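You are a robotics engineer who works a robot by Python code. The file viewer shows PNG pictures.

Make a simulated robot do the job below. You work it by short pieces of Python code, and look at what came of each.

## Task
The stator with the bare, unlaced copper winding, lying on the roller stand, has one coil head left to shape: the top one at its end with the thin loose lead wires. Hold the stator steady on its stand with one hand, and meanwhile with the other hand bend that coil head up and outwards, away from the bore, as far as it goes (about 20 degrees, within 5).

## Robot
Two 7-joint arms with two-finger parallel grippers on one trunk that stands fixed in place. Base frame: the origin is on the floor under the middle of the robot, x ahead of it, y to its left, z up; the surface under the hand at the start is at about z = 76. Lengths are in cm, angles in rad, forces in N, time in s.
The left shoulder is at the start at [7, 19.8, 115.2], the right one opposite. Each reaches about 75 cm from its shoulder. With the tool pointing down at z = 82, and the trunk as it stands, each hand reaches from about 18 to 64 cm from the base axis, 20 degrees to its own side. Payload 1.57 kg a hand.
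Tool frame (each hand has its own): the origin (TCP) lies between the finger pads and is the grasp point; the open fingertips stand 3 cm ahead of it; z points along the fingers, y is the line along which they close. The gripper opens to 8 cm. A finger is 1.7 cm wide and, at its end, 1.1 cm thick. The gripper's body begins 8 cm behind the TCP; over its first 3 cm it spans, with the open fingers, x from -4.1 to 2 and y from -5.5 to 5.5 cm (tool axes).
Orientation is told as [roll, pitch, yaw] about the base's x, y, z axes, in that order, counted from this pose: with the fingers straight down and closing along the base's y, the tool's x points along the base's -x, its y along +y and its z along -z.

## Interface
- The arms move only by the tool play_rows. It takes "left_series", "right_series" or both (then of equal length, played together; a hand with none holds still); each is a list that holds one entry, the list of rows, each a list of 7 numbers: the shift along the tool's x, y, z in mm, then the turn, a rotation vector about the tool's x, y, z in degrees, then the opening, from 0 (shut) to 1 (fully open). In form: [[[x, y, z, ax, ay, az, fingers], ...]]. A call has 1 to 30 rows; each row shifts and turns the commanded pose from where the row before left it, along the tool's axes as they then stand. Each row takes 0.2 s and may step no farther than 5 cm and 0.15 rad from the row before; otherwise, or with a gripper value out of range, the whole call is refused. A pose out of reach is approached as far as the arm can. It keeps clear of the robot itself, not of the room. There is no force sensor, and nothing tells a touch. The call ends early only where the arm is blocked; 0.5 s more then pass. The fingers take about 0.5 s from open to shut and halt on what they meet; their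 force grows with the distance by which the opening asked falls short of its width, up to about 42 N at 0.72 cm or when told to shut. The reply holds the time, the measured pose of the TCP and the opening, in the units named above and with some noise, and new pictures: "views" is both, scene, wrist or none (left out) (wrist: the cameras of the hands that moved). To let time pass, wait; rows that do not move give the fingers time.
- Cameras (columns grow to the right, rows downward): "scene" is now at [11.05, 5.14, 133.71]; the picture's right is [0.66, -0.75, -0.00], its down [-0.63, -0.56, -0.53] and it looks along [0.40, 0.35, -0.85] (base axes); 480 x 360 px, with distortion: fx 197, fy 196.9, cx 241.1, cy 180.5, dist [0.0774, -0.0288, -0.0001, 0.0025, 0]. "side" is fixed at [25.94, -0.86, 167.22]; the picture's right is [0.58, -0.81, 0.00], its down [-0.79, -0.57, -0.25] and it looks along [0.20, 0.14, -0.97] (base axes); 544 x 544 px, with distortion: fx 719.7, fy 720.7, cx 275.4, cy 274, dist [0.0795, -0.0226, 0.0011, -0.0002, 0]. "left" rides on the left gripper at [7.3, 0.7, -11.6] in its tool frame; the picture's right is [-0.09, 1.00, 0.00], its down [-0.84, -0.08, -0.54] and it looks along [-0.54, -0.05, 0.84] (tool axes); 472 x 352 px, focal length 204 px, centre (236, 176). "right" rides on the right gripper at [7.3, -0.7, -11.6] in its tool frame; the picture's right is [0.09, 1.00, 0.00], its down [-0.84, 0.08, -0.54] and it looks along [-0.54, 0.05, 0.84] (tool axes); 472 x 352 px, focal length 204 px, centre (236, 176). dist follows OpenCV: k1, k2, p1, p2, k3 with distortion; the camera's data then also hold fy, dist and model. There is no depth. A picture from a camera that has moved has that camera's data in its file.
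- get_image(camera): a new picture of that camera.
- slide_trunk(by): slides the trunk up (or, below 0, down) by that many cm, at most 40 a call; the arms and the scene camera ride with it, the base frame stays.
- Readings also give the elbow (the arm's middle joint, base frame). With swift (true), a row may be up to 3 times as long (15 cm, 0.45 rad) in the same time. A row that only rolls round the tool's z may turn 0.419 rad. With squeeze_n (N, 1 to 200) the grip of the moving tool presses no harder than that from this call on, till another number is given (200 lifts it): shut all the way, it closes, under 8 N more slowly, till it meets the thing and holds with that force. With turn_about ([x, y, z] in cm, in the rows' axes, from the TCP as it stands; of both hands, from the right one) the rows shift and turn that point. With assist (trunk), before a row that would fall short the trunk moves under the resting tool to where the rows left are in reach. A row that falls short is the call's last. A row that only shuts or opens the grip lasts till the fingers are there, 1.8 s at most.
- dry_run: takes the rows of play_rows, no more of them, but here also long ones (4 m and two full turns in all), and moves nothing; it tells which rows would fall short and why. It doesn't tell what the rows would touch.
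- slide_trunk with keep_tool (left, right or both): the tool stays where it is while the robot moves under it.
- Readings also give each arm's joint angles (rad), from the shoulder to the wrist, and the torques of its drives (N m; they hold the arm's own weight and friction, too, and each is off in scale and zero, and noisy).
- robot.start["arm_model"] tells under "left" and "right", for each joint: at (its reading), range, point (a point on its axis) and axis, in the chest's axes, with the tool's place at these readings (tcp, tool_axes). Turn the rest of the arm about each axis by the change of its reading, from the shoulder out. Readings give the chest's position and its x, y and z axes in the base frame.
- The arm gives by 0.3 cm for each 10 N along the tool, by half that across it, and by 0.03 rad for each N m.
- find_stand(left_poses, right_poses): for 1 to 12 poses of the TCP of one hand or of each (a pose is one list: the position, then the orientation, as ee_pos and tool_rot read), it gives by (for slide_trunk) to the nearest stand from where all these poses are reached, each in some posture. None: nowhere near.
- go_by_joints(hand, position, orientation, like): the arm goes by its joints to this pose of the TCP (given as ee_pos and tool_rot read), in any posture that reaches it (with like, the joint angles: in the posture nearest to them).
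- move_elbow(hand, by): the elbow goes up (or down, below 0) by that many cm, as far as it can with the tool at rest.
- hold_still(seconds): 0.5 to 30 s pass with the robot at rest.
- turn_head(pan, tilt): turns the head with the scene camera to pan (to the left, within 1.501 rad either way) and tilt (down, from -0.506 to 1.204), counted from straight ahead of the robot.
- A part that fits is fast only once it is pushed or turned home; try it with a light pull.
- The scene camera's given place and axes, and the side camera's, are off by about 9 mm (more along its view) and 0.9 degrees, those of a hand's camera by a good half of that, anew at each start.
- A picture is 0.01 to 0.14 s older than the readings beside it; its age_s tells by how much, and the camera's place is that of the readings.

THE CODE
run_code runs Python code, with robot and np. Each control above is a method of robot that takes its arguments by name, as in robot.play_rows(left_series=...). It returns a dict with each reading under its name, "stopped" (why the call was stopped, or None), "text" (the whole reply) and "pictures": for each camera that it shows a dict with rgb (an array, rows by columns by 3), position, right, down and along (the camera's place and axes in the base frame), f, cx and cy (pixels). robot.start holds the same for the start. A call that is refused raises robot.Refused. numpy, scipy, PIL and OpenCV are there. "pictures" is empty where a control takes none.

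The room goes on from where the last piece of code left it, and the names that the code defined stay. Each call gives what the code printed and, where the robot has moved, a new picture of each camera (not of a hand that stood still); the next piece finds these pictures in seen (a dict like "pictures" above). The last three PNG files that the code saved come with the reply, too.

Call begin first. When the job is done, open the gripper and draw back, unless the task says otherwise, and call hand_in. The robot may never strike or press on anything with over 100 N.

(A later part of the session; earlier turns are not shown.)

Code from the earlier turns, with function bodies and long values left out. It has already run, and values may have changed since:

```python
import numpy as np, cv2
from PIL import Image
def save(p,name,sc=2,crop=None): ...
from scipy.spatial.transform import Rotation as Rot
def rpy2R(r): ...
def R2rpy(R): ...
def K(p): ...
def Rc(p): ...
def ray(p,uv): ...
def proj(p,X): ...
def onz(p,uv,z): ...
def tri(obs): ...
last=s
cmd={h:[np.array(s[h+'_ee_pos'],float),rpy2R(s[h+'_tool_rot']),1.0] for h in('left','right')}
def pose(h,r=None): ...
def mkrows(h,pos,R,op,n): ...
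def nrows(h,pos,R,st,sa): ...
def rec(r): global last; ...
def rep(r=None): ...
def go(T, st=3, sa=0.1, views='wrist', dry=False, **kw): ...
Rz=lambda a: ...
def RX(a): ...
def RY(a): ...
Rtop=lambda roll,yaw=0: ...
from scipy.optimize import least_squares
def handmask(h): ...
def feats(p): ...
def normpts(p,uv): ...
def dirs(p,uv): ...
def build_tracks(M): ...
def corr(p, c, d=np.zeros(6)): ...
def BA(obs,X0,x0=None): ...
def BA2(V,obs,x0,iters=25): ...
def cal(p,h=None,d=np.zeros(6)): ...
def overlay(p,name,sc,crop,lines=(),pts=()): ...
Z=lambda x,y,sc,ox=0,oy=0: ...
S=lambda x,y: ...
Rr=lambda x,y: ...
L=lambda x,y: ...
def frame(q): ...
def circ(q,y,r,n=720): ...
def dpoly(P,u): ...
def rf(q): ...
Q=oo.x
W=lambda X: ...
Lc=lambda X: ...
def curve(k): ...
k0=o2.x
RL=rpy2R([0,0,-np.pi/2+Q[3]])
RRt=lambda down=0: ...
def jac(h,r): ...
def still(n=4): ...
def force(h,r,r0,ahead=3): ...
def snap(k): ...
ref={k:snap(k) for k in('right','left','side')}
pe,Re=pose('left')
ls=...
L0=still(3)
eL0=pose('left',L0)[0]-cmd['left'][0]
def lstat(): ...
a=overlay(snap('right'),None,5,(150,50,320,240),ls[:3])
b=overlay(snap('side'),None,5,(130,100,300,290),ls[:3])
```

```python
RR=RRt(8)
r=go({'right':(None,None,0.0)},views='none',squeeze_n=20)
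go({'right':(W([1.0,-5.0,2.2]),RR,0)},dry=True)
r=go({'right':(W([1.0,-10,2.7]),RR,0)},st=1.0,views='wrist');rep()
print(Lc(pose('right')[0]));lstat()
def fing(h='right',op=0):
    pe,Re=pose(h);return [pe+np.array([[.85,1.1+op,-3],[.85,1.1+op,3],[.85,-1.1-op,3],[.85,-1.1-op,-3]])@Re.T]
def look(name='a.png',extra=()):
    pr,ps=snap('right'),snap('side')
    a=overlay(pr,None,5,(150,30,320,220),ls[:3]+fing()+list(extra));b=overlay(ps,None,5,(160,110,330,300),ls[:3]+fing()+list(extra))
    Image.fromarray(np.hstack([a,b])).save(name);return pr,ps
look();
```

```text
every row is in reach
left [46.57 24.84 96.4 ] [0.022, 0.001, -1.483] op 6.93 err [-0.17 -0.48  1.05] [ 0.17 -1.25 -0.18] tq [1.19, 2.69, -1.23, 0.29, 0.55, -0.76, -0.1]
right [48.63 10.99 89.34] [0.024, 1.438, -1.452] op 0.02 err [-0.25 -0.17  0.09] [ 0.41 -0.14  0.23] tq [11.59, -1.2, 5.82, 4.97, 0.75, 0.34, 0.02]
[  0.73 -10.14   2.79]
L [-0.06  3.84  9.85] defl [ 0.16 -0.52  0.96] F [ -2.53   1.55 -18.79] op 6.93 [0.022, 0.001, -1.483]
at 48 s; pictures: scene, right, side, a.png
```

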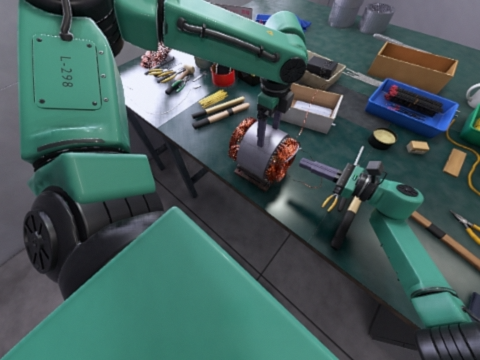

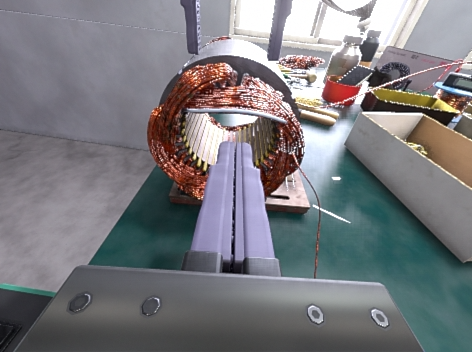

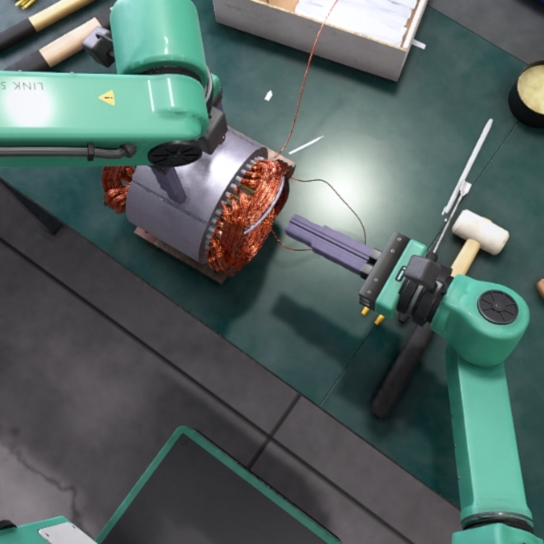

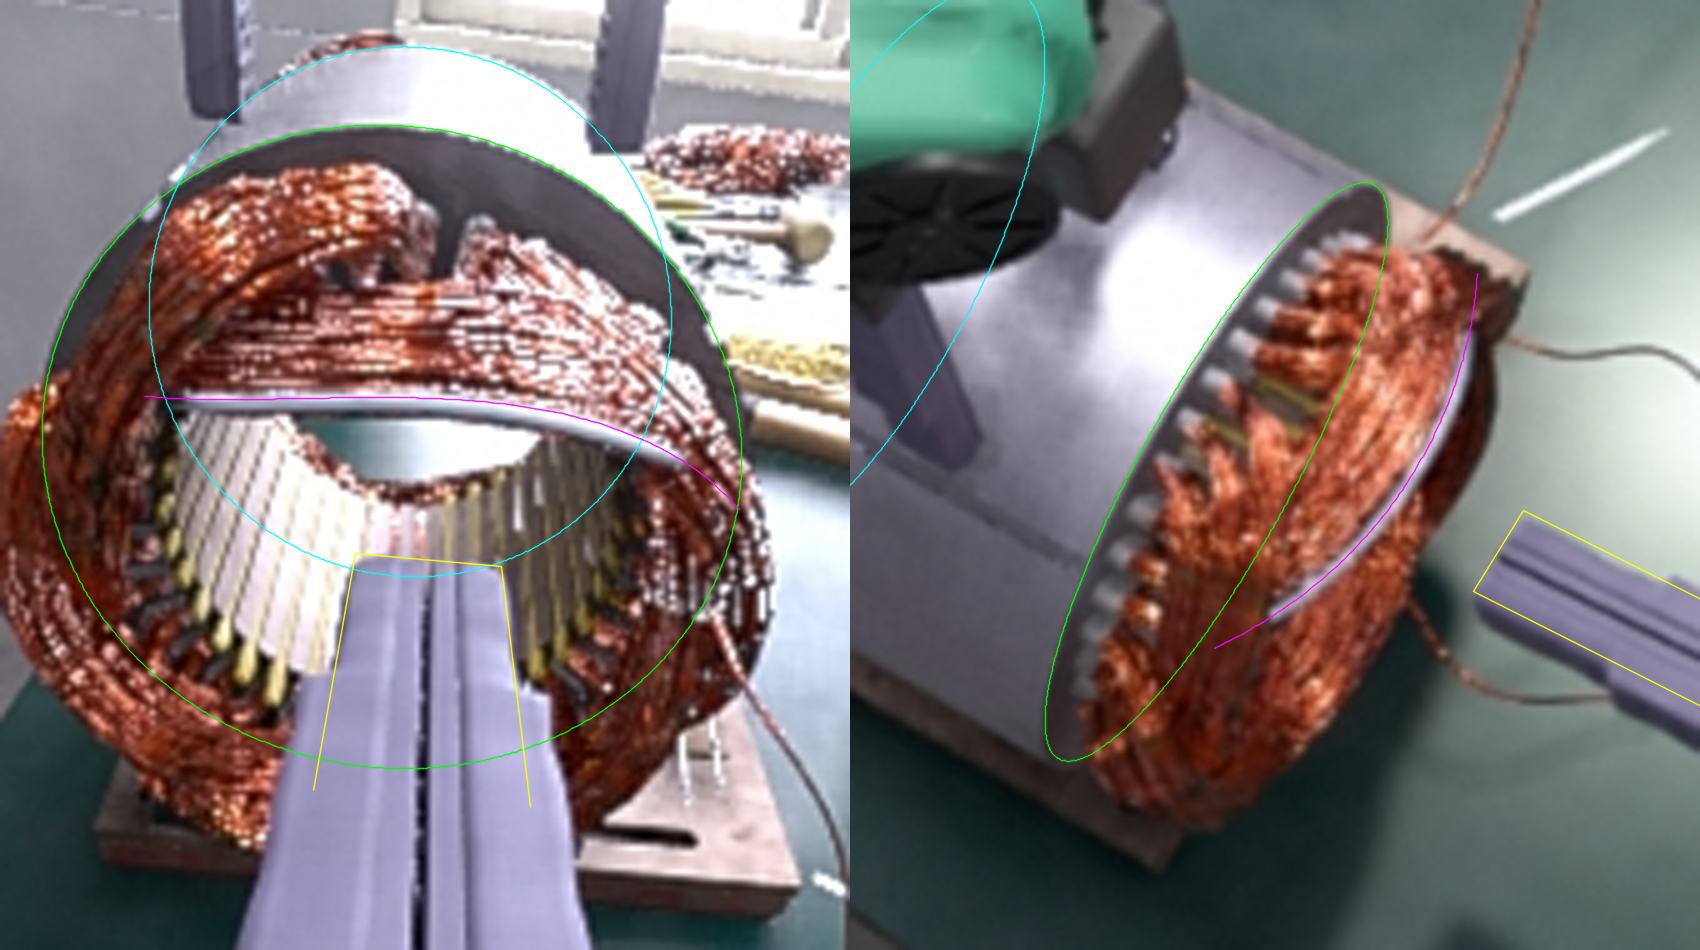

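```python
bef_r,bef_s=snap('right'),snap('side');bef_l=snap('left');bef_pose=[a.copy() if hasattr(a,'copy') else a for a in cmd['right']]
Rpre=still(2)
r=go({'right':(W([1.1,-7.0,2.0]),RR,0)},st=0.6,views='none');rr=still(2);print(Lc(pose('right',rr)[0]),force('right',rr,Rpre))
r=go({'right':(W([1.1,-4.9,1.8]),RR,0)},st=0.3,views='none');rr=still(2);print(Lc(pose('right',rr)[0]),force('right',rr,Rpre))
r=go({'right':(W([1.1,-4.9,2.1]),RR,0)},st=0.15,views='none')
Rb=still(3);eR0=pose('right',Rb)[0]-cmd['right'][0];print(eR0,force('right',Rb,Rpre))
def rstat():
    rr=still(2);p,R=pose('right',rr);d=p-cmd['right'][0]-eR0;F=force('right',rr,Rb,0.5)
    pl=Lc(pose('left',rr)[0])
    print('cmd',Lc(cmd['right'][0]),'R',Lc(p),'pitch %.1f'%np.degrees(-np.arcsin(R[2,2])),'defl',d,'F',F,'| L',pl,force('left',rr,L0),rr['left_opening']);return F,d
for z in np.arange(2.35,4.4,0.25):
    r=go({'right':(W([1.1,-4.9,z]),RR,0)},st=0.125,views='none');F,d=rstat()
    if F[2]>4 or d[2]<-0.25 or r['stopped']:break
look();
```

```text
[ 0.77 -7.03  2.09] [-0.13  1.1  -0.72]
[ 1.   -5.05  1.95] [-0.31  2.27 -0.38]
[ 0.02 -0.2   0.22] [-0.08  2.21 -0.37]
cmd [ 1.1  -4.9   2.35] R [ 0.93 -4.87  2.53] pitch 7.7 defl [-0.19  0.22 -0.04] F [-0.1  -0.47 -0.08] | L [-0.07  3.84  9.86] [ -2.26   1.69 -18.82] 6.92
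cmd [ 1.1 -4.9  2.6] R [ 0.86 -5.04  2.93] pitch 7.8 defl [-0.25  0.04  0.11] F [ 0.06 -0.35 -0.15] | L [-0.07  3.84  9.86] [ -2.35   1.74 -18.96] 6.92
cmd [ 1.1  -4.9   2.85] R [ 0.91 -4.88  2.95] pitch 7.7 defl [-0.21  0.2  -0.12] F [-0.02 -0.75 -0.1 ] | L [-0.07  3.84  9.86] [ -2.38   1.63 -18.91] 6.92
cmd [ 1.1 -4.9  3.1] R [ 0.84 -5.04  3.12] pitch 7.7 defl [-0.27  0.05 -0.2 ] F [ 0.04  0.23 -0.16] | L [-0.07  3.84  9.86] [ -2.38   1.71 -18.92] 6.92
cmd [ 1.1  -4.9   3.35] R [ 0.89 -5.    3.31] pitch 7.7 defl [-0.22  0.09 -0.25] F [ 0.27  0.57 -0.14] | L [-0.07  3.84  9.86] [ -2.28   1.66 -19.1 ] 6.92
at 65 s; pictures: scene, right, side, a.png
```

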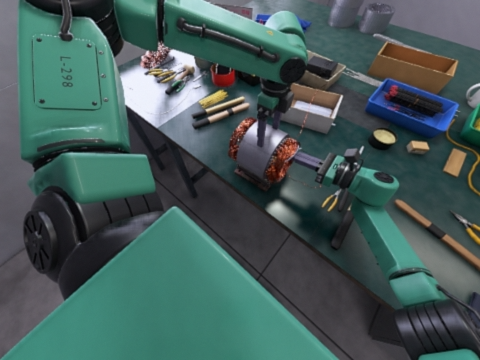

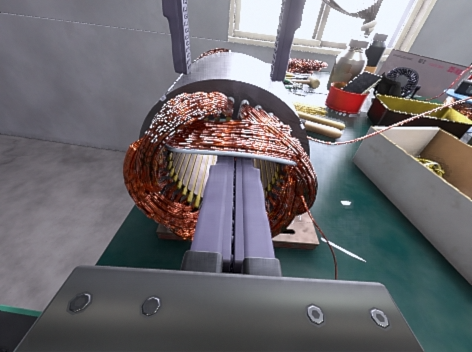

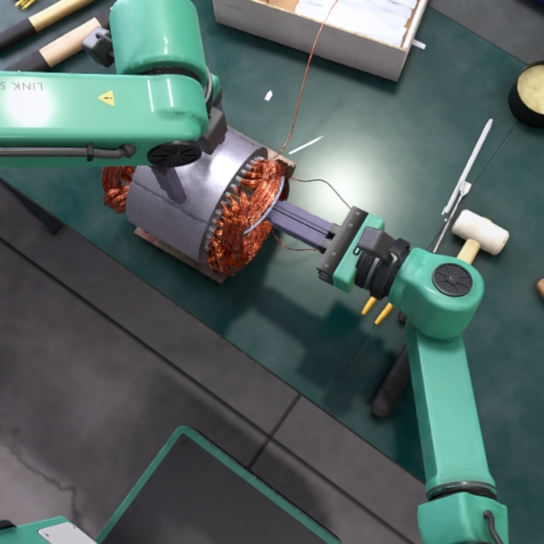

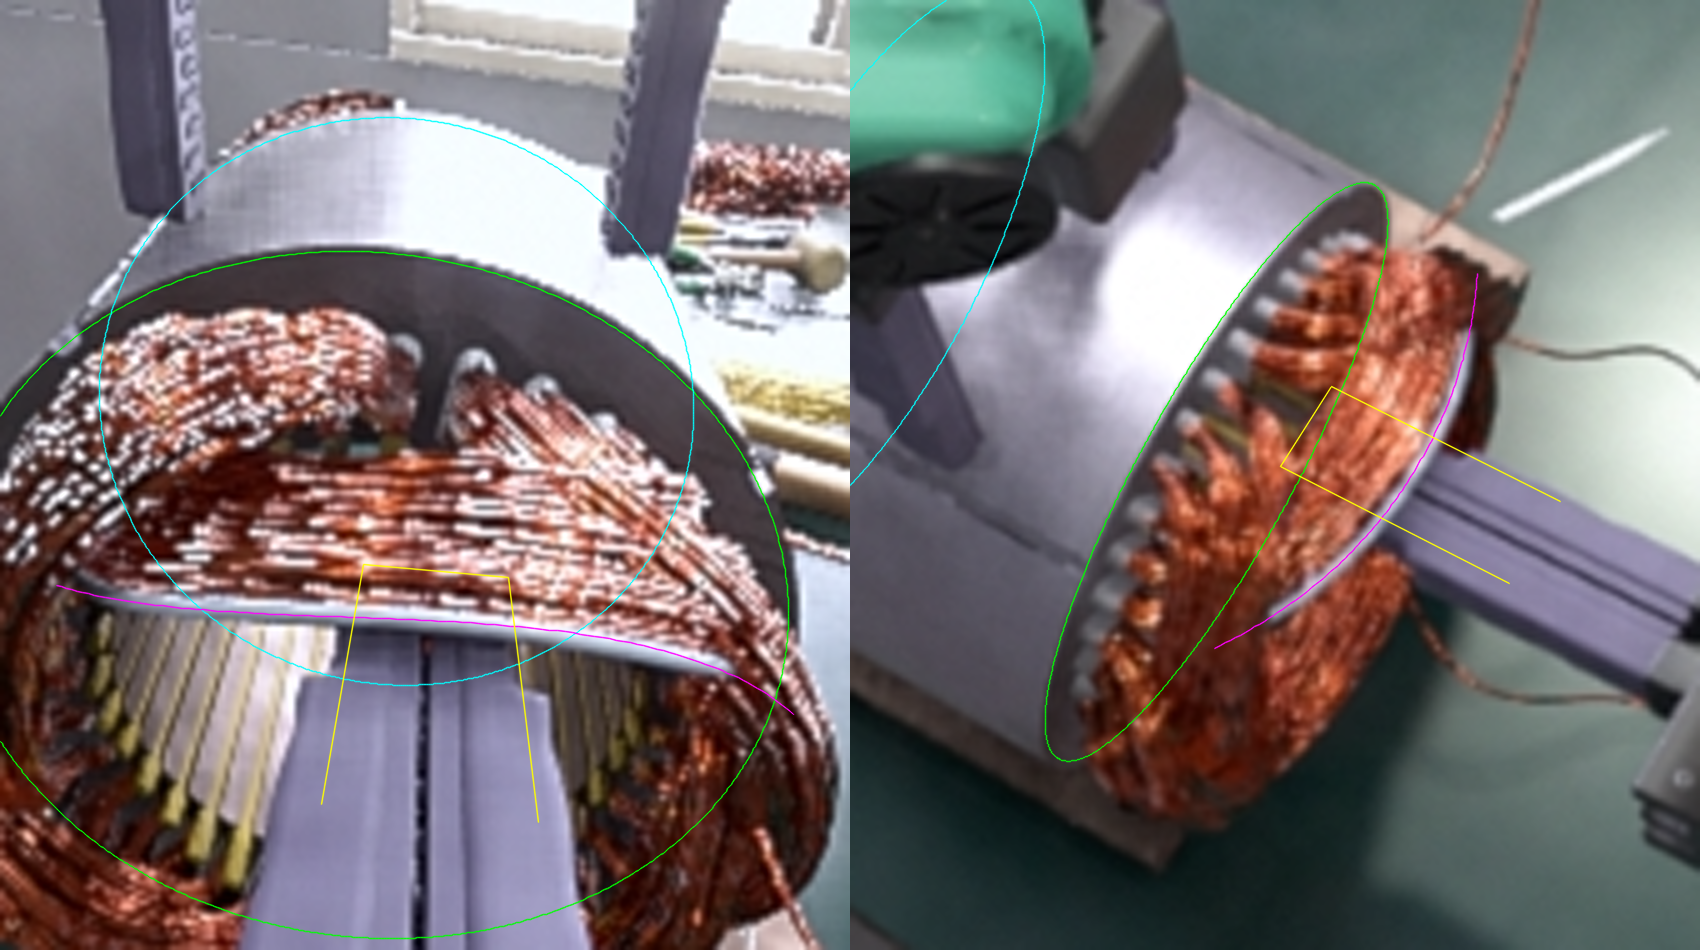

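```python
for z in np.arange(3.6,5.2,0.25):
    r=go({'right':(W([1.1,-4.95,z]),RR,0)},st=0.125,views='none');F,d=rstat()
    if F[2]>10 or r['stopped']:break
look();
```

```text
cmd [ 1.1  -4.95  3.6 ] R [ 0.94 -5.15  3.46] pitch 8.3 defl [-0.17 -0.01 -0.36] F [ 1.99 -0.86 13.86] | L [-0.06  3.85  9.86] [ -0.98   2.97 -19.64] 6.88
at 67 s; pictures: scene, side, a.png
```

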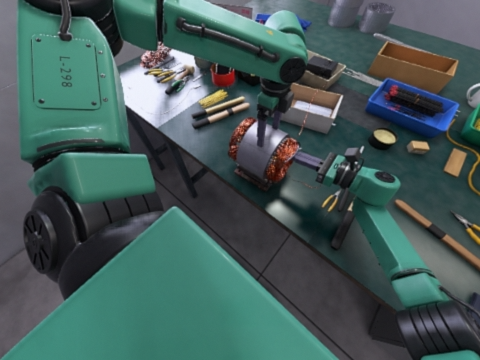

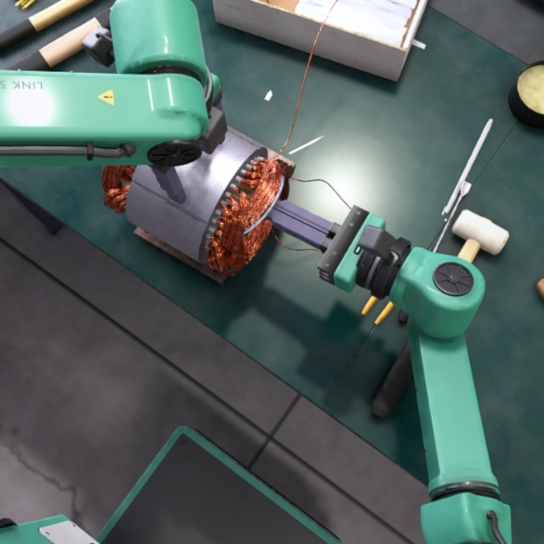

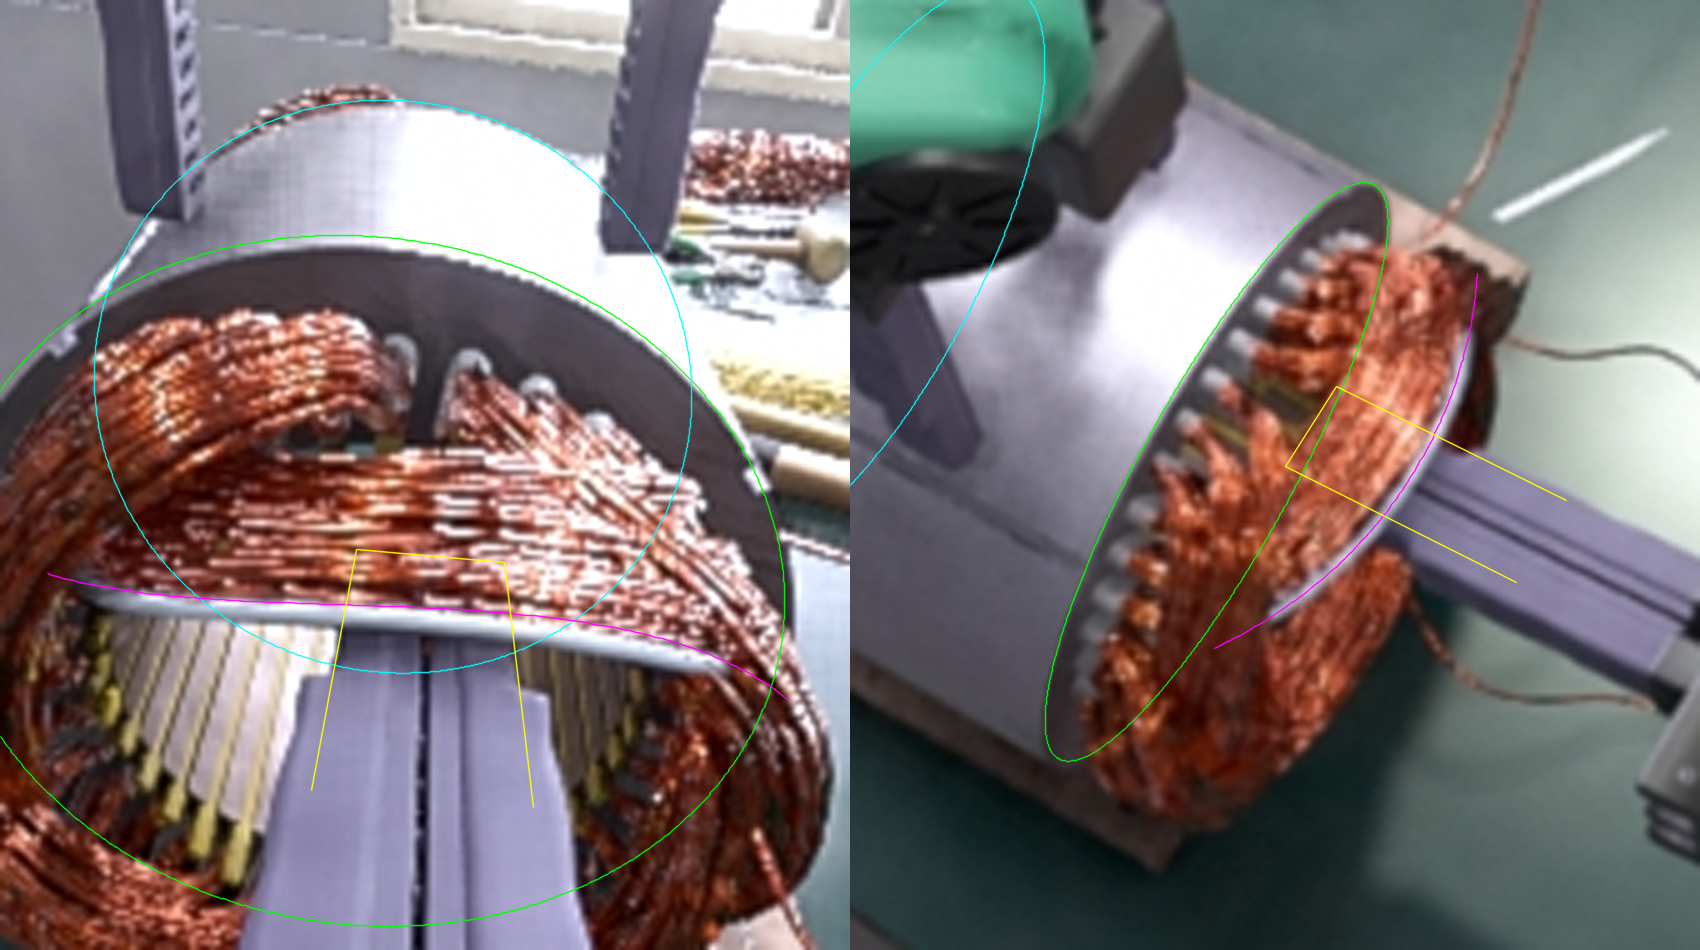

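```python
for z in np.arange(3.75,4.6,0.15):
    r=go({'right':(W([1.1,-4.95,z]),RR,0)},st=0.075,views='none');F,d=rstat()
    if F[2]>36 or r['stopped']:break
print(last['right_joint torques'])
look();
```

```text
cmd [ 1.1  -4.95  3.75] R [ 0.95 -5.15  3.5 ] pitch 8.4 defl [-0.16 -0.01 -0.47] F [ 4.56  1.08 16.1 ] | L [-0.06  3.85  9.86] [ -1.34   2.58 -19.76] 6.88
cmd [ 1.1  -4.95  3.9 ] R [ 0.88 -5.03  3.6 ] pitch 8.2 defl [-0.24  0.1  -0.52] F [ 4.14  0.19 16.12] | L [-0.06  3.85  9.86] [ -1.11   2.51 -20.04] 6.88
cmd [ 1.1  -4.95  4.05] R [ 1.03 -4.99  3.77] pitch 8.2 defl [-0.09  0.16 -0.5 ] F [ 3.9   0.41 16.41] | L [-0.05  3.86  9.86] [ -1.22   2.48 -19.94] 6.88
cmd [ 1.1  -4.95  4.2 ] R [ 0.96 -5.06  3.93] pitch 8.2 defl [-0.16  0.08 -0.49] F [ 2.24 -1.8  17.06] | L [-0.05  3.86  9.87] [ -0.56   3.03 -20.59] 6.87
cmd [ 1.1  -4.95  4.35] R [ 0.95 -4.93  4.11] pitch 8.4 defl [-0.18  0.21 -0.46] F [ 2.52 -1.14 16.96] | L [-0.05  3.86  9.87] [ -0.59   3.01 -20.81] 6.87
cmd [ 1.1  -4.95  4.5 ] R [ 1.09 -5.01  4.09] pitch 8.3 defl [-0.03  0.14 -0.63] F [ 2.41 -1.19 17.18] | L [-0.05  3.86  9.87] [ -0.57   3.04 -20.68] 6.87
[18.95, -5.57, 11.48, 8.96, 3.8, 1.06, -0.02]
at 78 s; pictures: scene, right, side, a.png
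```

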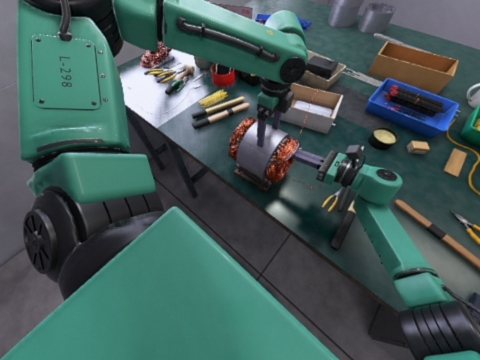

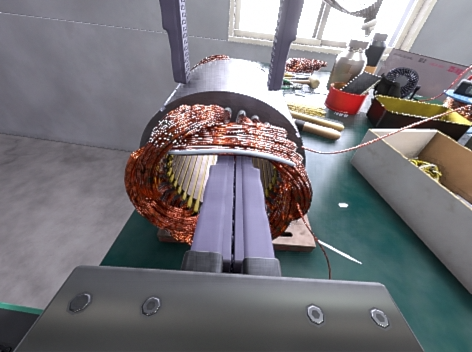

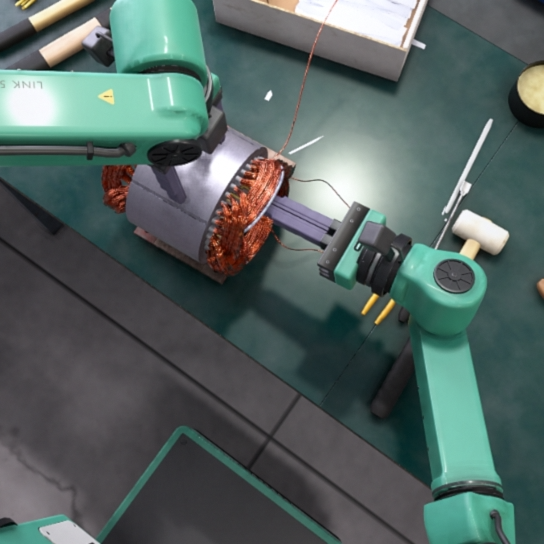

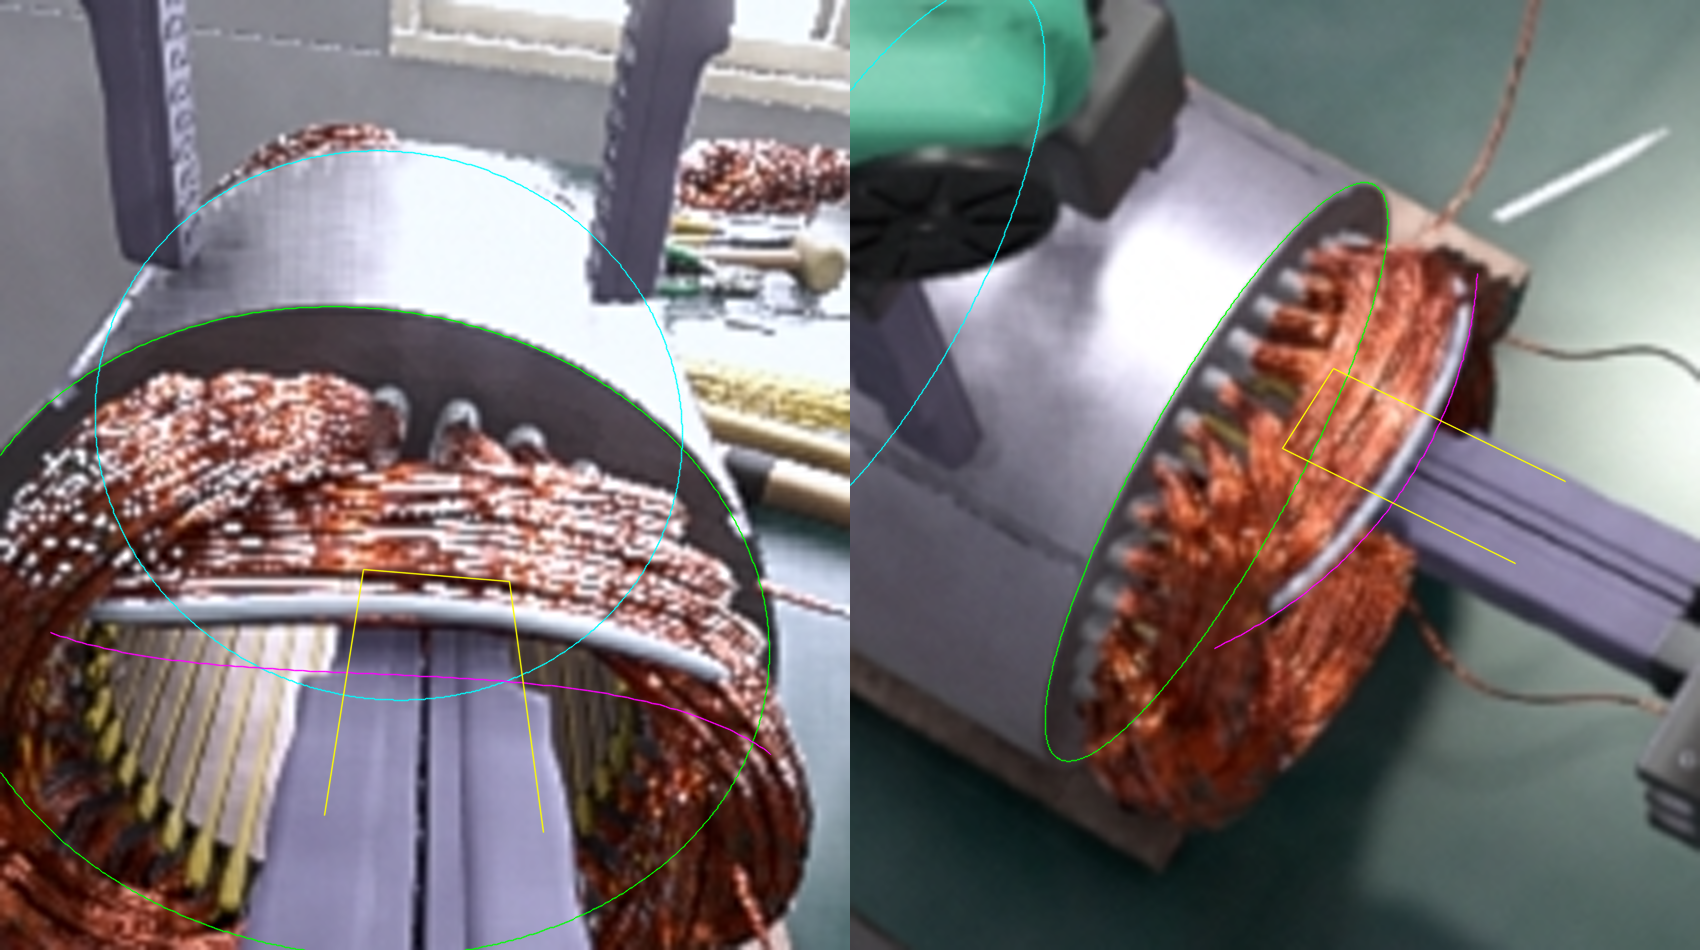

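```python
for z in np.arange(4.65,6.2,0.15):
    r=go({'right':(W([1.1,-4.95,z]),RR,0)},st=0.075,views='none');F,d=rstat()
    if F[2]>27 or r['stopped']:break
print(last['right_joint torques'])
top_r,top_s=look();
```

```text
cmd [ 1.1  -4.95  4.65] R [ 0.98 -4.9   4.39] pitch 8.4 defl [-0.15  0.24 -0.48] F [ 0.84 -4.4  18.68] | L [-0.05  3.86  9.87] [  0.12   4.24 -21.47] 6.87
cmd [ 1.1  -4.95  4.8 ] R [ 1.04 -4.86  4.47] pitch 8.4 defl [-0.09  0.29 -0.55] F [ 0.98 -4.24 18.6 ] | L [-0.04  3.86  9.87] [ -0.2    4.04 -21.41] 6.87
cmd [ 1.1  -4.95  4.95] R [ 0.97 -4.9   4.56] pitch 8.5 defl [-0.16  0.24 -0.61] F [-0.66 -6.49 19.47] | L [-0.14  3.84  9.83] [  0.69   4.84 -22.  ] 6.87
cmd [ 1.1  -4.95  5.1 ] R [ 0.97 -4.9   4.59] pitch 8.8 defl [-0.16  0.24 -0.73] F [-0.42 -6.9  21.67] | L [-0.14  3.84  9.83] [  0.86   5.02 -22.23] 6.87
cmd [ 1.1  -4.95  5.25] R [ 0.97 -4.89  4.6 ] pitch 8.9 defl [-0.16  0.25 -0.87] F [ 0.58 -3.09 27.87] | L [-0.14  3.84  9.83] [  1.17   3.98 -21.94] 6.86
[21.26, -6.51, 13.5, 11.8, 4.88, 1.41, -0.1]
at 86 s; pictures: scene, right, side, a.png
```

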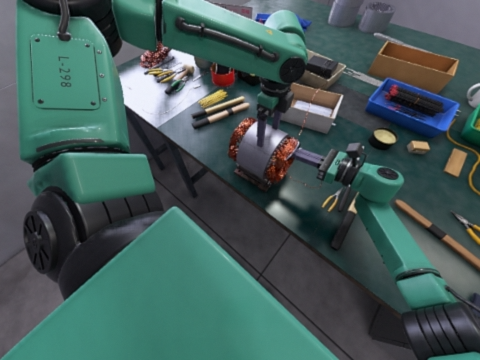

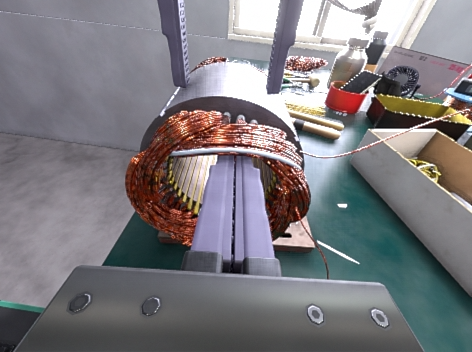

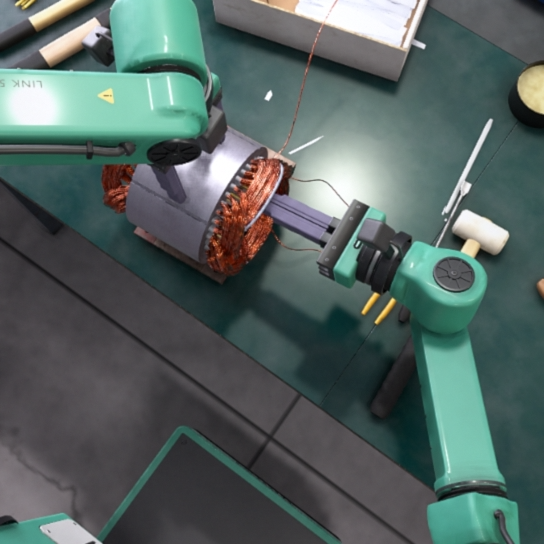

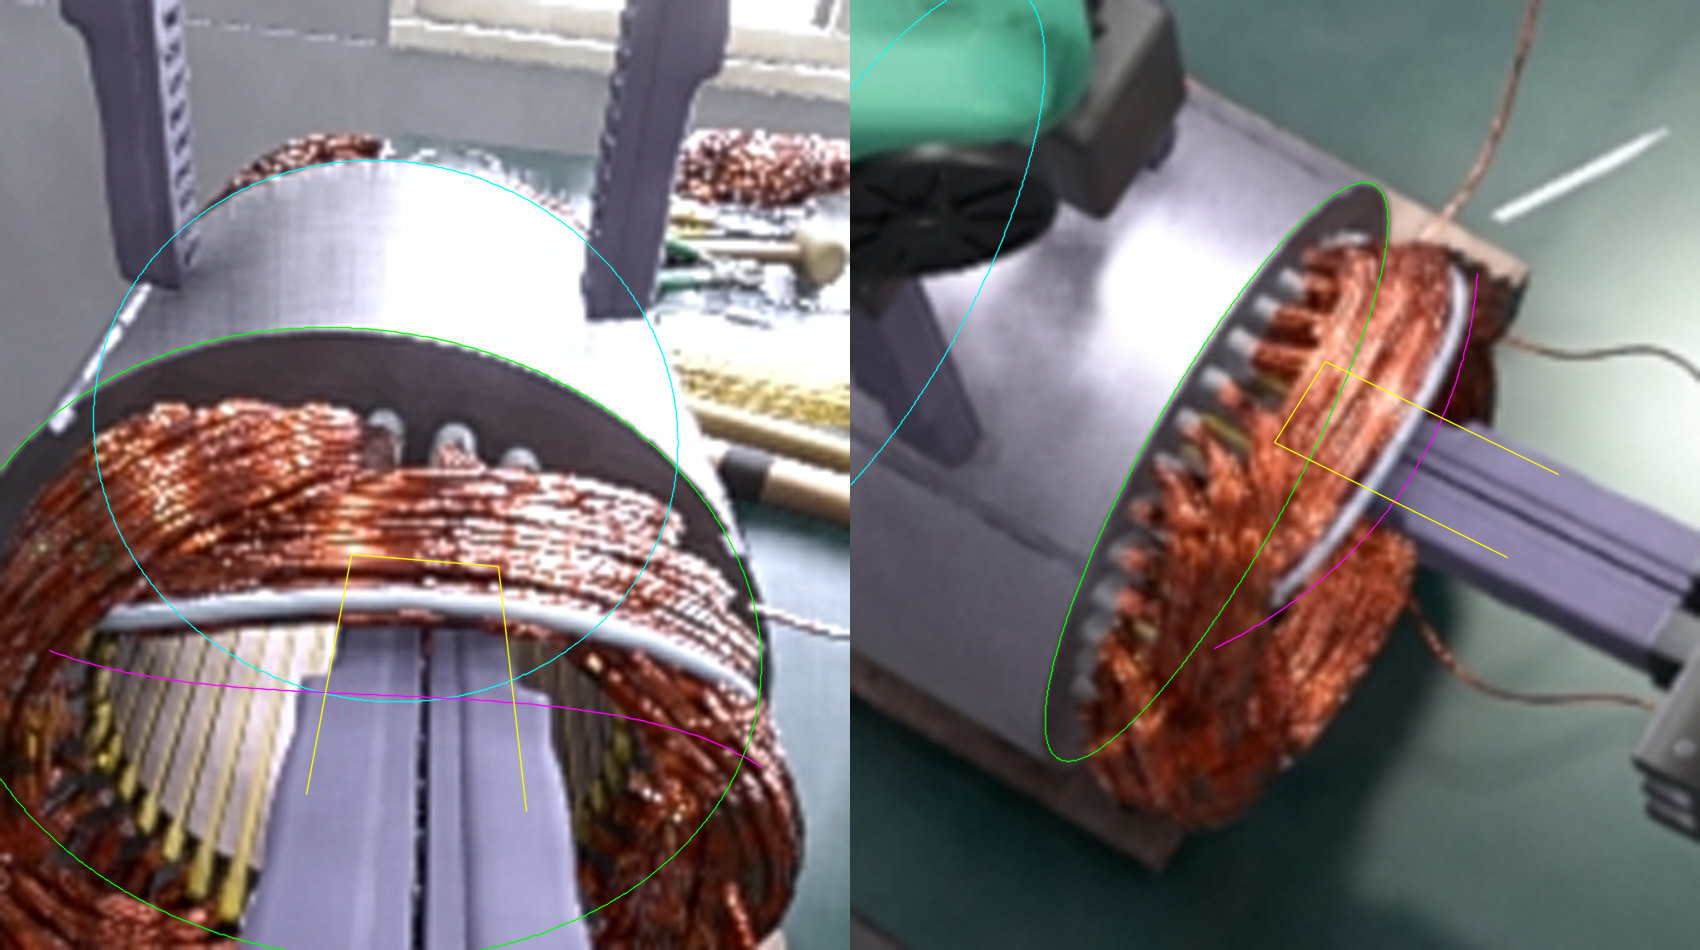

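```python
r=go({'right':(W([1.1,-4.95,3.9]),RR,0)},st=0.15,views='none');rstat()
un_r,un_s=snap('right'),snap('side')
r=go({'right':(W([1.1,-7.5,3.4]),RR,0)},st=0.6,views='none')
r=go({'right':(bef_pose[0],RR,0)},st=0.6,views='none');rstat()
aft_r,aft_s,aft_l=snap('right'),snap('side'),snap('left')
A=[overlay(p,None,6,(190,140,300,280)) for p in(bef_s,top_s,aft_s)]
Image.fromarray(np.hstack(A)).save('a.png')
A=[overlay(p,None,5,(140,40,320,210),ls[:1]) for p in(bef_r,aft_r)]
Image.fromarray(np.hstack(A)).save('b.png')
A=[overlay(p,None,7,(175,170,305,240)) for p in(bef_l,aft_l)]
Image.fromarray(np.hstack(A)).save('c.png')
```

```text
cmd [ 1.1  -4.95  3.9 ] R [ 0.9  -5.1   3.99] pitch 8.0 defl [-0.21  0.03 -0.13] F [ 0.14 -0.93  0.08] | L [-0.17  3.84  9.83] [ -2.58   1.73 -19.12] 6.86
cmd [  1.  -10.    2.7] R [  0.97 -10.24   2.83] pitch 7.9 defl [-0.04 -0.04 -0.09] F [ 0.12 -1.63  0.07] | L [-0.17  3.84  9.83] [ -2.41   1.41 -18.92] 6.86
at 93 s; pictures: scene, right, side, a.png, b.png, c.png
```

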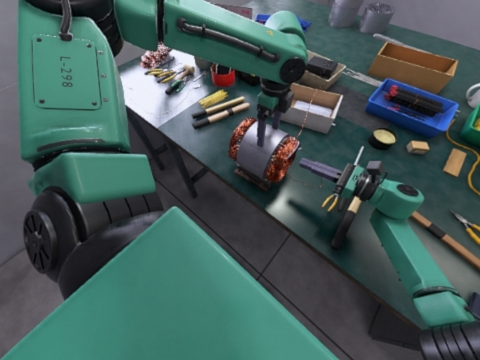

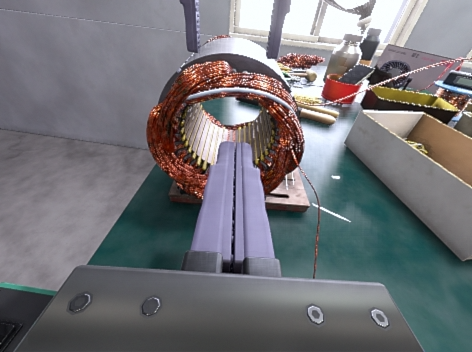

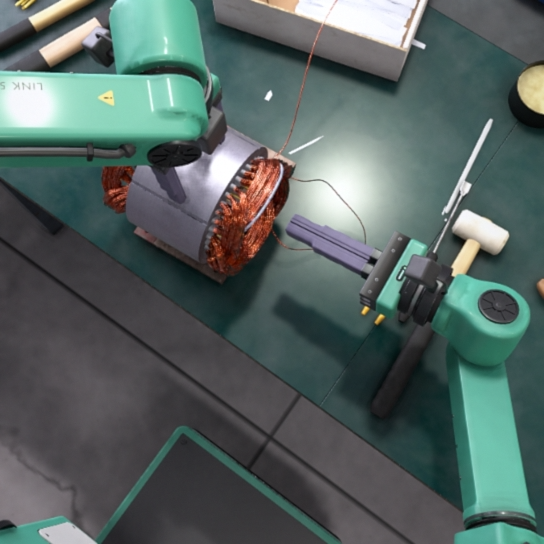

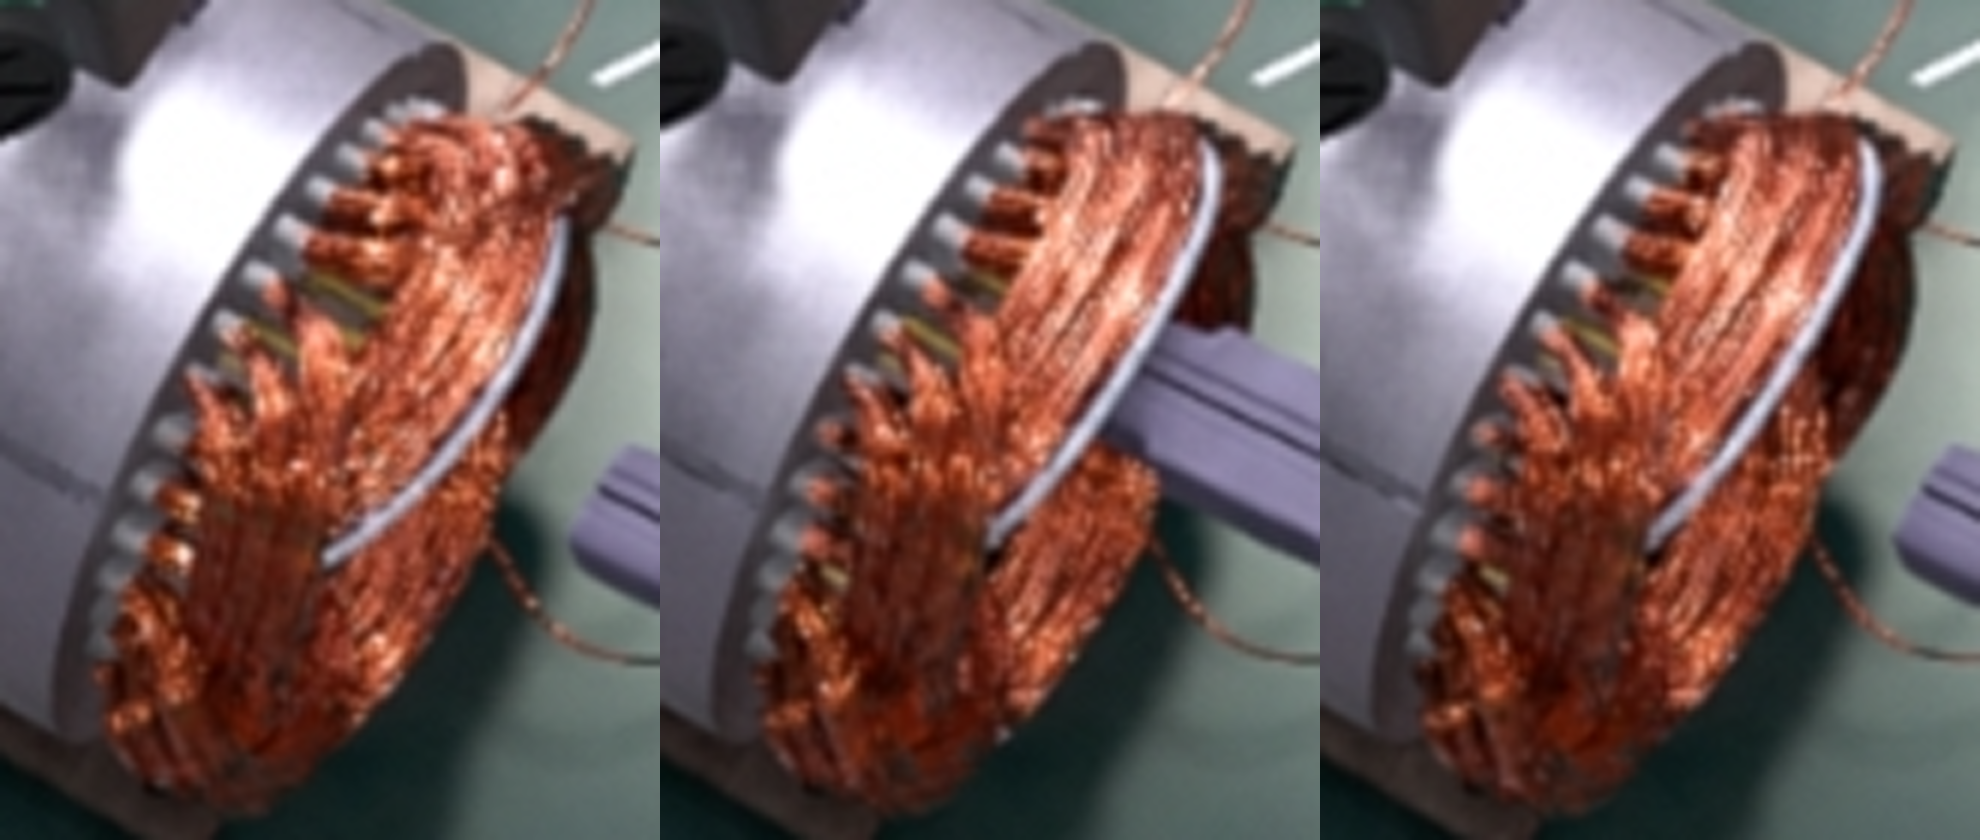

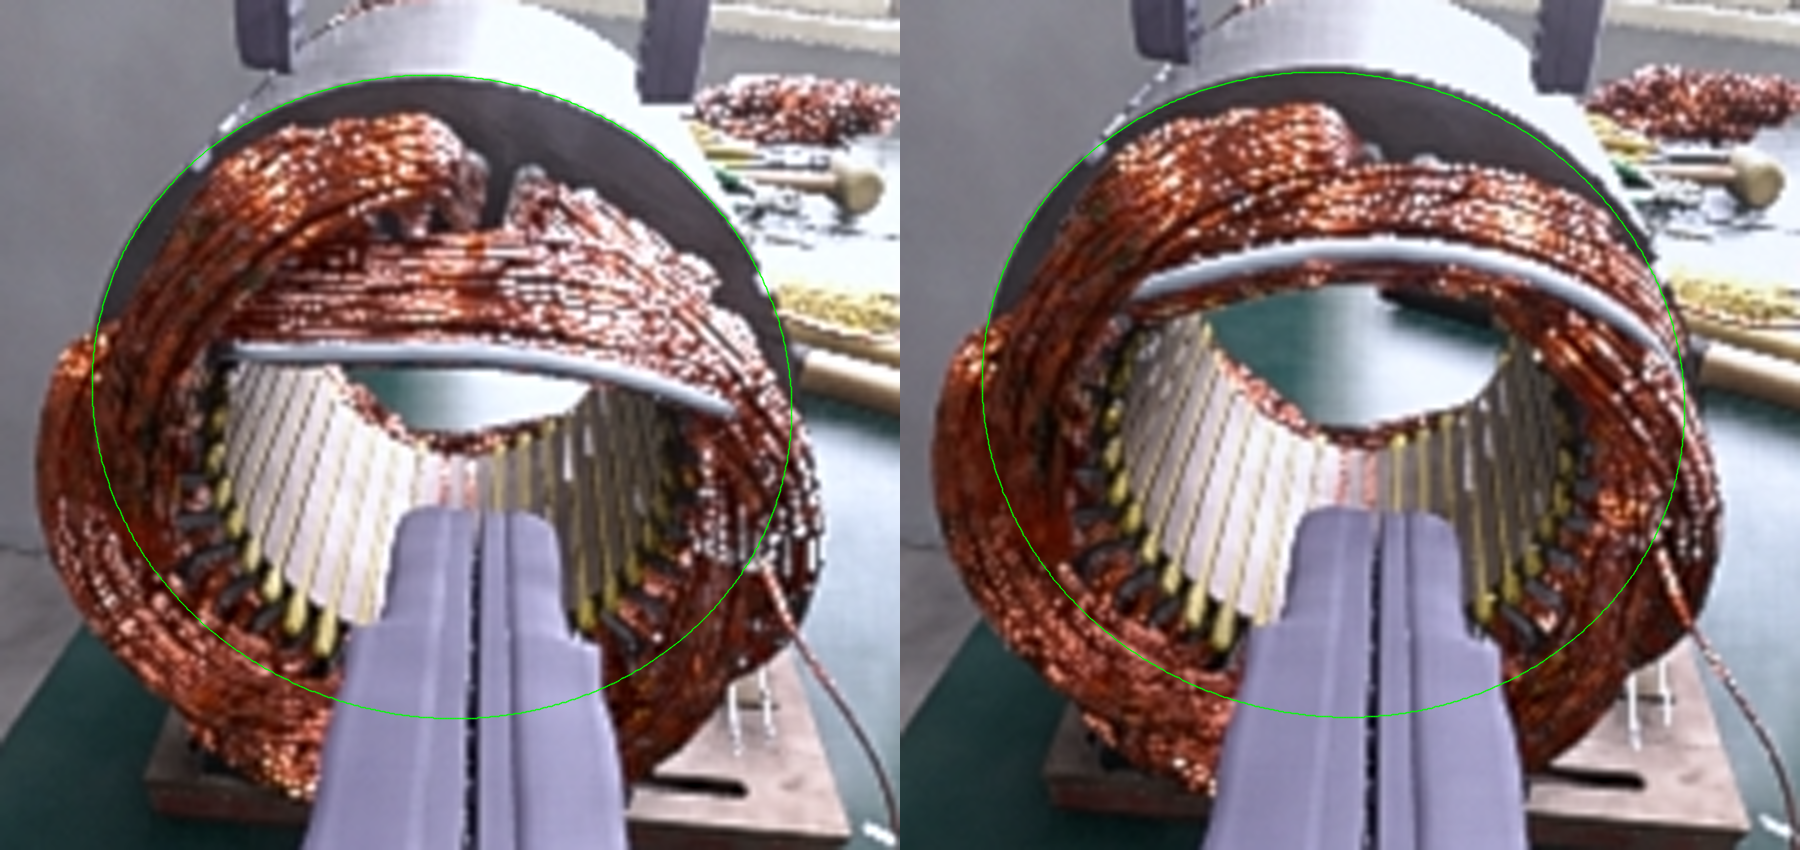

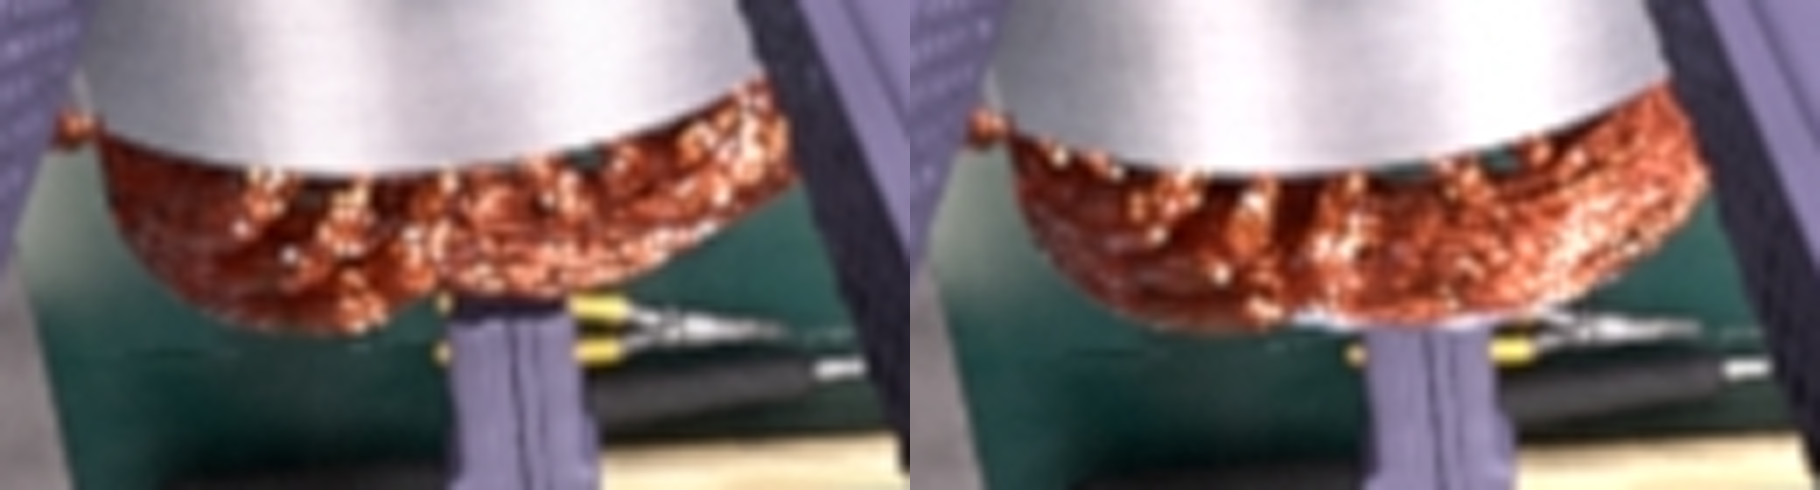

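```python
def ridge(p,pts,half=3.0):
    # refine hand-picked points onto the pale sleeve's centre line
    pts=np.array(pts,float);im=p['rgb'].astype(np.float32);g=np.minimum(im[...,2],im[...,1])-0.8*np.maximum(im[...,0]-im[...,2],0)
    out=[]
    for i,u in enumerate(pts):
        t=pts[min(i+1,len(pts)-1)]-pts[max(i-1,0)];t/=np.linalg.norm(t);n=np.array([-t[1],t[0]]);ss=np.linspace(-half,half,25)
        pr=np.mean([cv2.remap(g,(u[0]+k*t[0]+ss*n[0]).astype(np.float32)[None],(u[1]+k*t[1]+ss*n[1]).astype(np.float32)[None],cv2.INTER_LINEAR)[0] for k in(-2,-1,0,1,2)],0)
        w=np.maximum(pr-(0.4*pr.max()+0.6*pr.min()),0);out.append(u+n*(w@ss)/w.sum())
    return np.array(out)
bs=ridge(bef_s,[Z(*a,6,190,140) for a in[(345,548),(395,510),(445,460),(490,398),(525,335),(550,275),(560,240)]],2)
as_=ridge(aft_s,[Z(a[0]-1320,a[1],6,190,140) for a in[(1665,520),(1705,472),(1750,410),(1795,338),(1835,275),(1865,215),(1870,170)]],2)
br=ridge(bef_r,[Z(*a,5,140,40) for a in[(260,352),(330,352),(400,352),(470,353),(540,360),(610,373),(680,396),(720,409)]],2.5)
ar=ridge(aft_r,[Z(a[0]-900,a[1],5,140,40) for a in[(1160,285),(1230,262),(1300,250),(1380,246),(1450,253),(1520,272),(1590,305),(1640,338)]],2.5)
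def fitcurve(ob,k):
    o=least_squares(lambda k:[dpoly(proj(p,curve(k)),u) for p,us in ob for u in us],k);return o.x,o.fun
kb,e1=fitcurve([(bef_s,bs),(bef_r,br)],k0);ka,e2=fitcurve([(aft_s,as_),(aft_r,ar)],k0+[0,0,0,0,0,0,0,1.3]);print(e1,e2)
print(np.c_[Lc(curve(kb)),Lc(curve(ka))[:,1:]][15:100:10])
def rot(Xl,h):
    th,y0,r0,ph=h;ax=np.array([np.cos(ph),0,-np.sin(ph)]);p0=np.array([r0*np.sin(ph),y0,r0*np.cos(ph)])
    return p0+(Xl-p0)@Rot.from_rotvec(-th*ax).as_matrix().T
Xb=Lc(curve(kb))
for y0 in(0,-0.5,-1.0,None):
    def f(v):
        h=[v[0],v[1] if y0 is None else y0,v[2],v[3]]
        return [dpoly(proj(p,W(rot(Xb,h))),u) for p,us in[(aft_s,as_),(aft_r,ar)] for u in us]
    o=least_squares(f,[.3,-.5,4,.1]);print(y0,'angle %.1f'%np.degrees(o.x[0]),o.x[1:],'rms px %.2f'%np.sqrt(np.mean(o.fun**2)))
```

```text
[0.04 0.05 0.06 0.12 0.01 0.13 0.09 0.05 0.02 0.27 0.26 0.12 0.04 0.29
 0.19] [0.16 0.24 0.16 0.36 0.1  0.47 0.25 0.05 0.12 0.01 0.14 0.07 0.03 0.1
 0.07]
[[-3.   -3.8   4.   -3.83  5.08]
 [-2.   -4.26  4.31 -4.07  5.55]
 [-1.   -4.57  4.56 -4.26  5.91]
 [-0.   -4.76  4.72 -4.38  6.15]
 [ 1.   -4.81  4.78 -4.43  6.26]
 [ 2.   -4.74  4.72 -4.38  6.21]
 [ 3.   -4.55  4.54 -4.22  6.  ]
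 [ 4.   -4.24  4.21 -3.94  5.6 ]
 [ 5.   -3.81  3.71 -3.53  5.01]]
0 angle 18.3 [-53.08   4.29   0.17] rms px 0.38
-0.5 angle 20.6 [-28.78   4.38   0.16] rms px 0.44
-1.0 angle 23.6 [60.11  4.47  0.15] rms px 0.60
None angle 18.3 [0.01 4.29 0.17] rms px 0.38
at 93 s; pictures: none, as the robot has not moved
```

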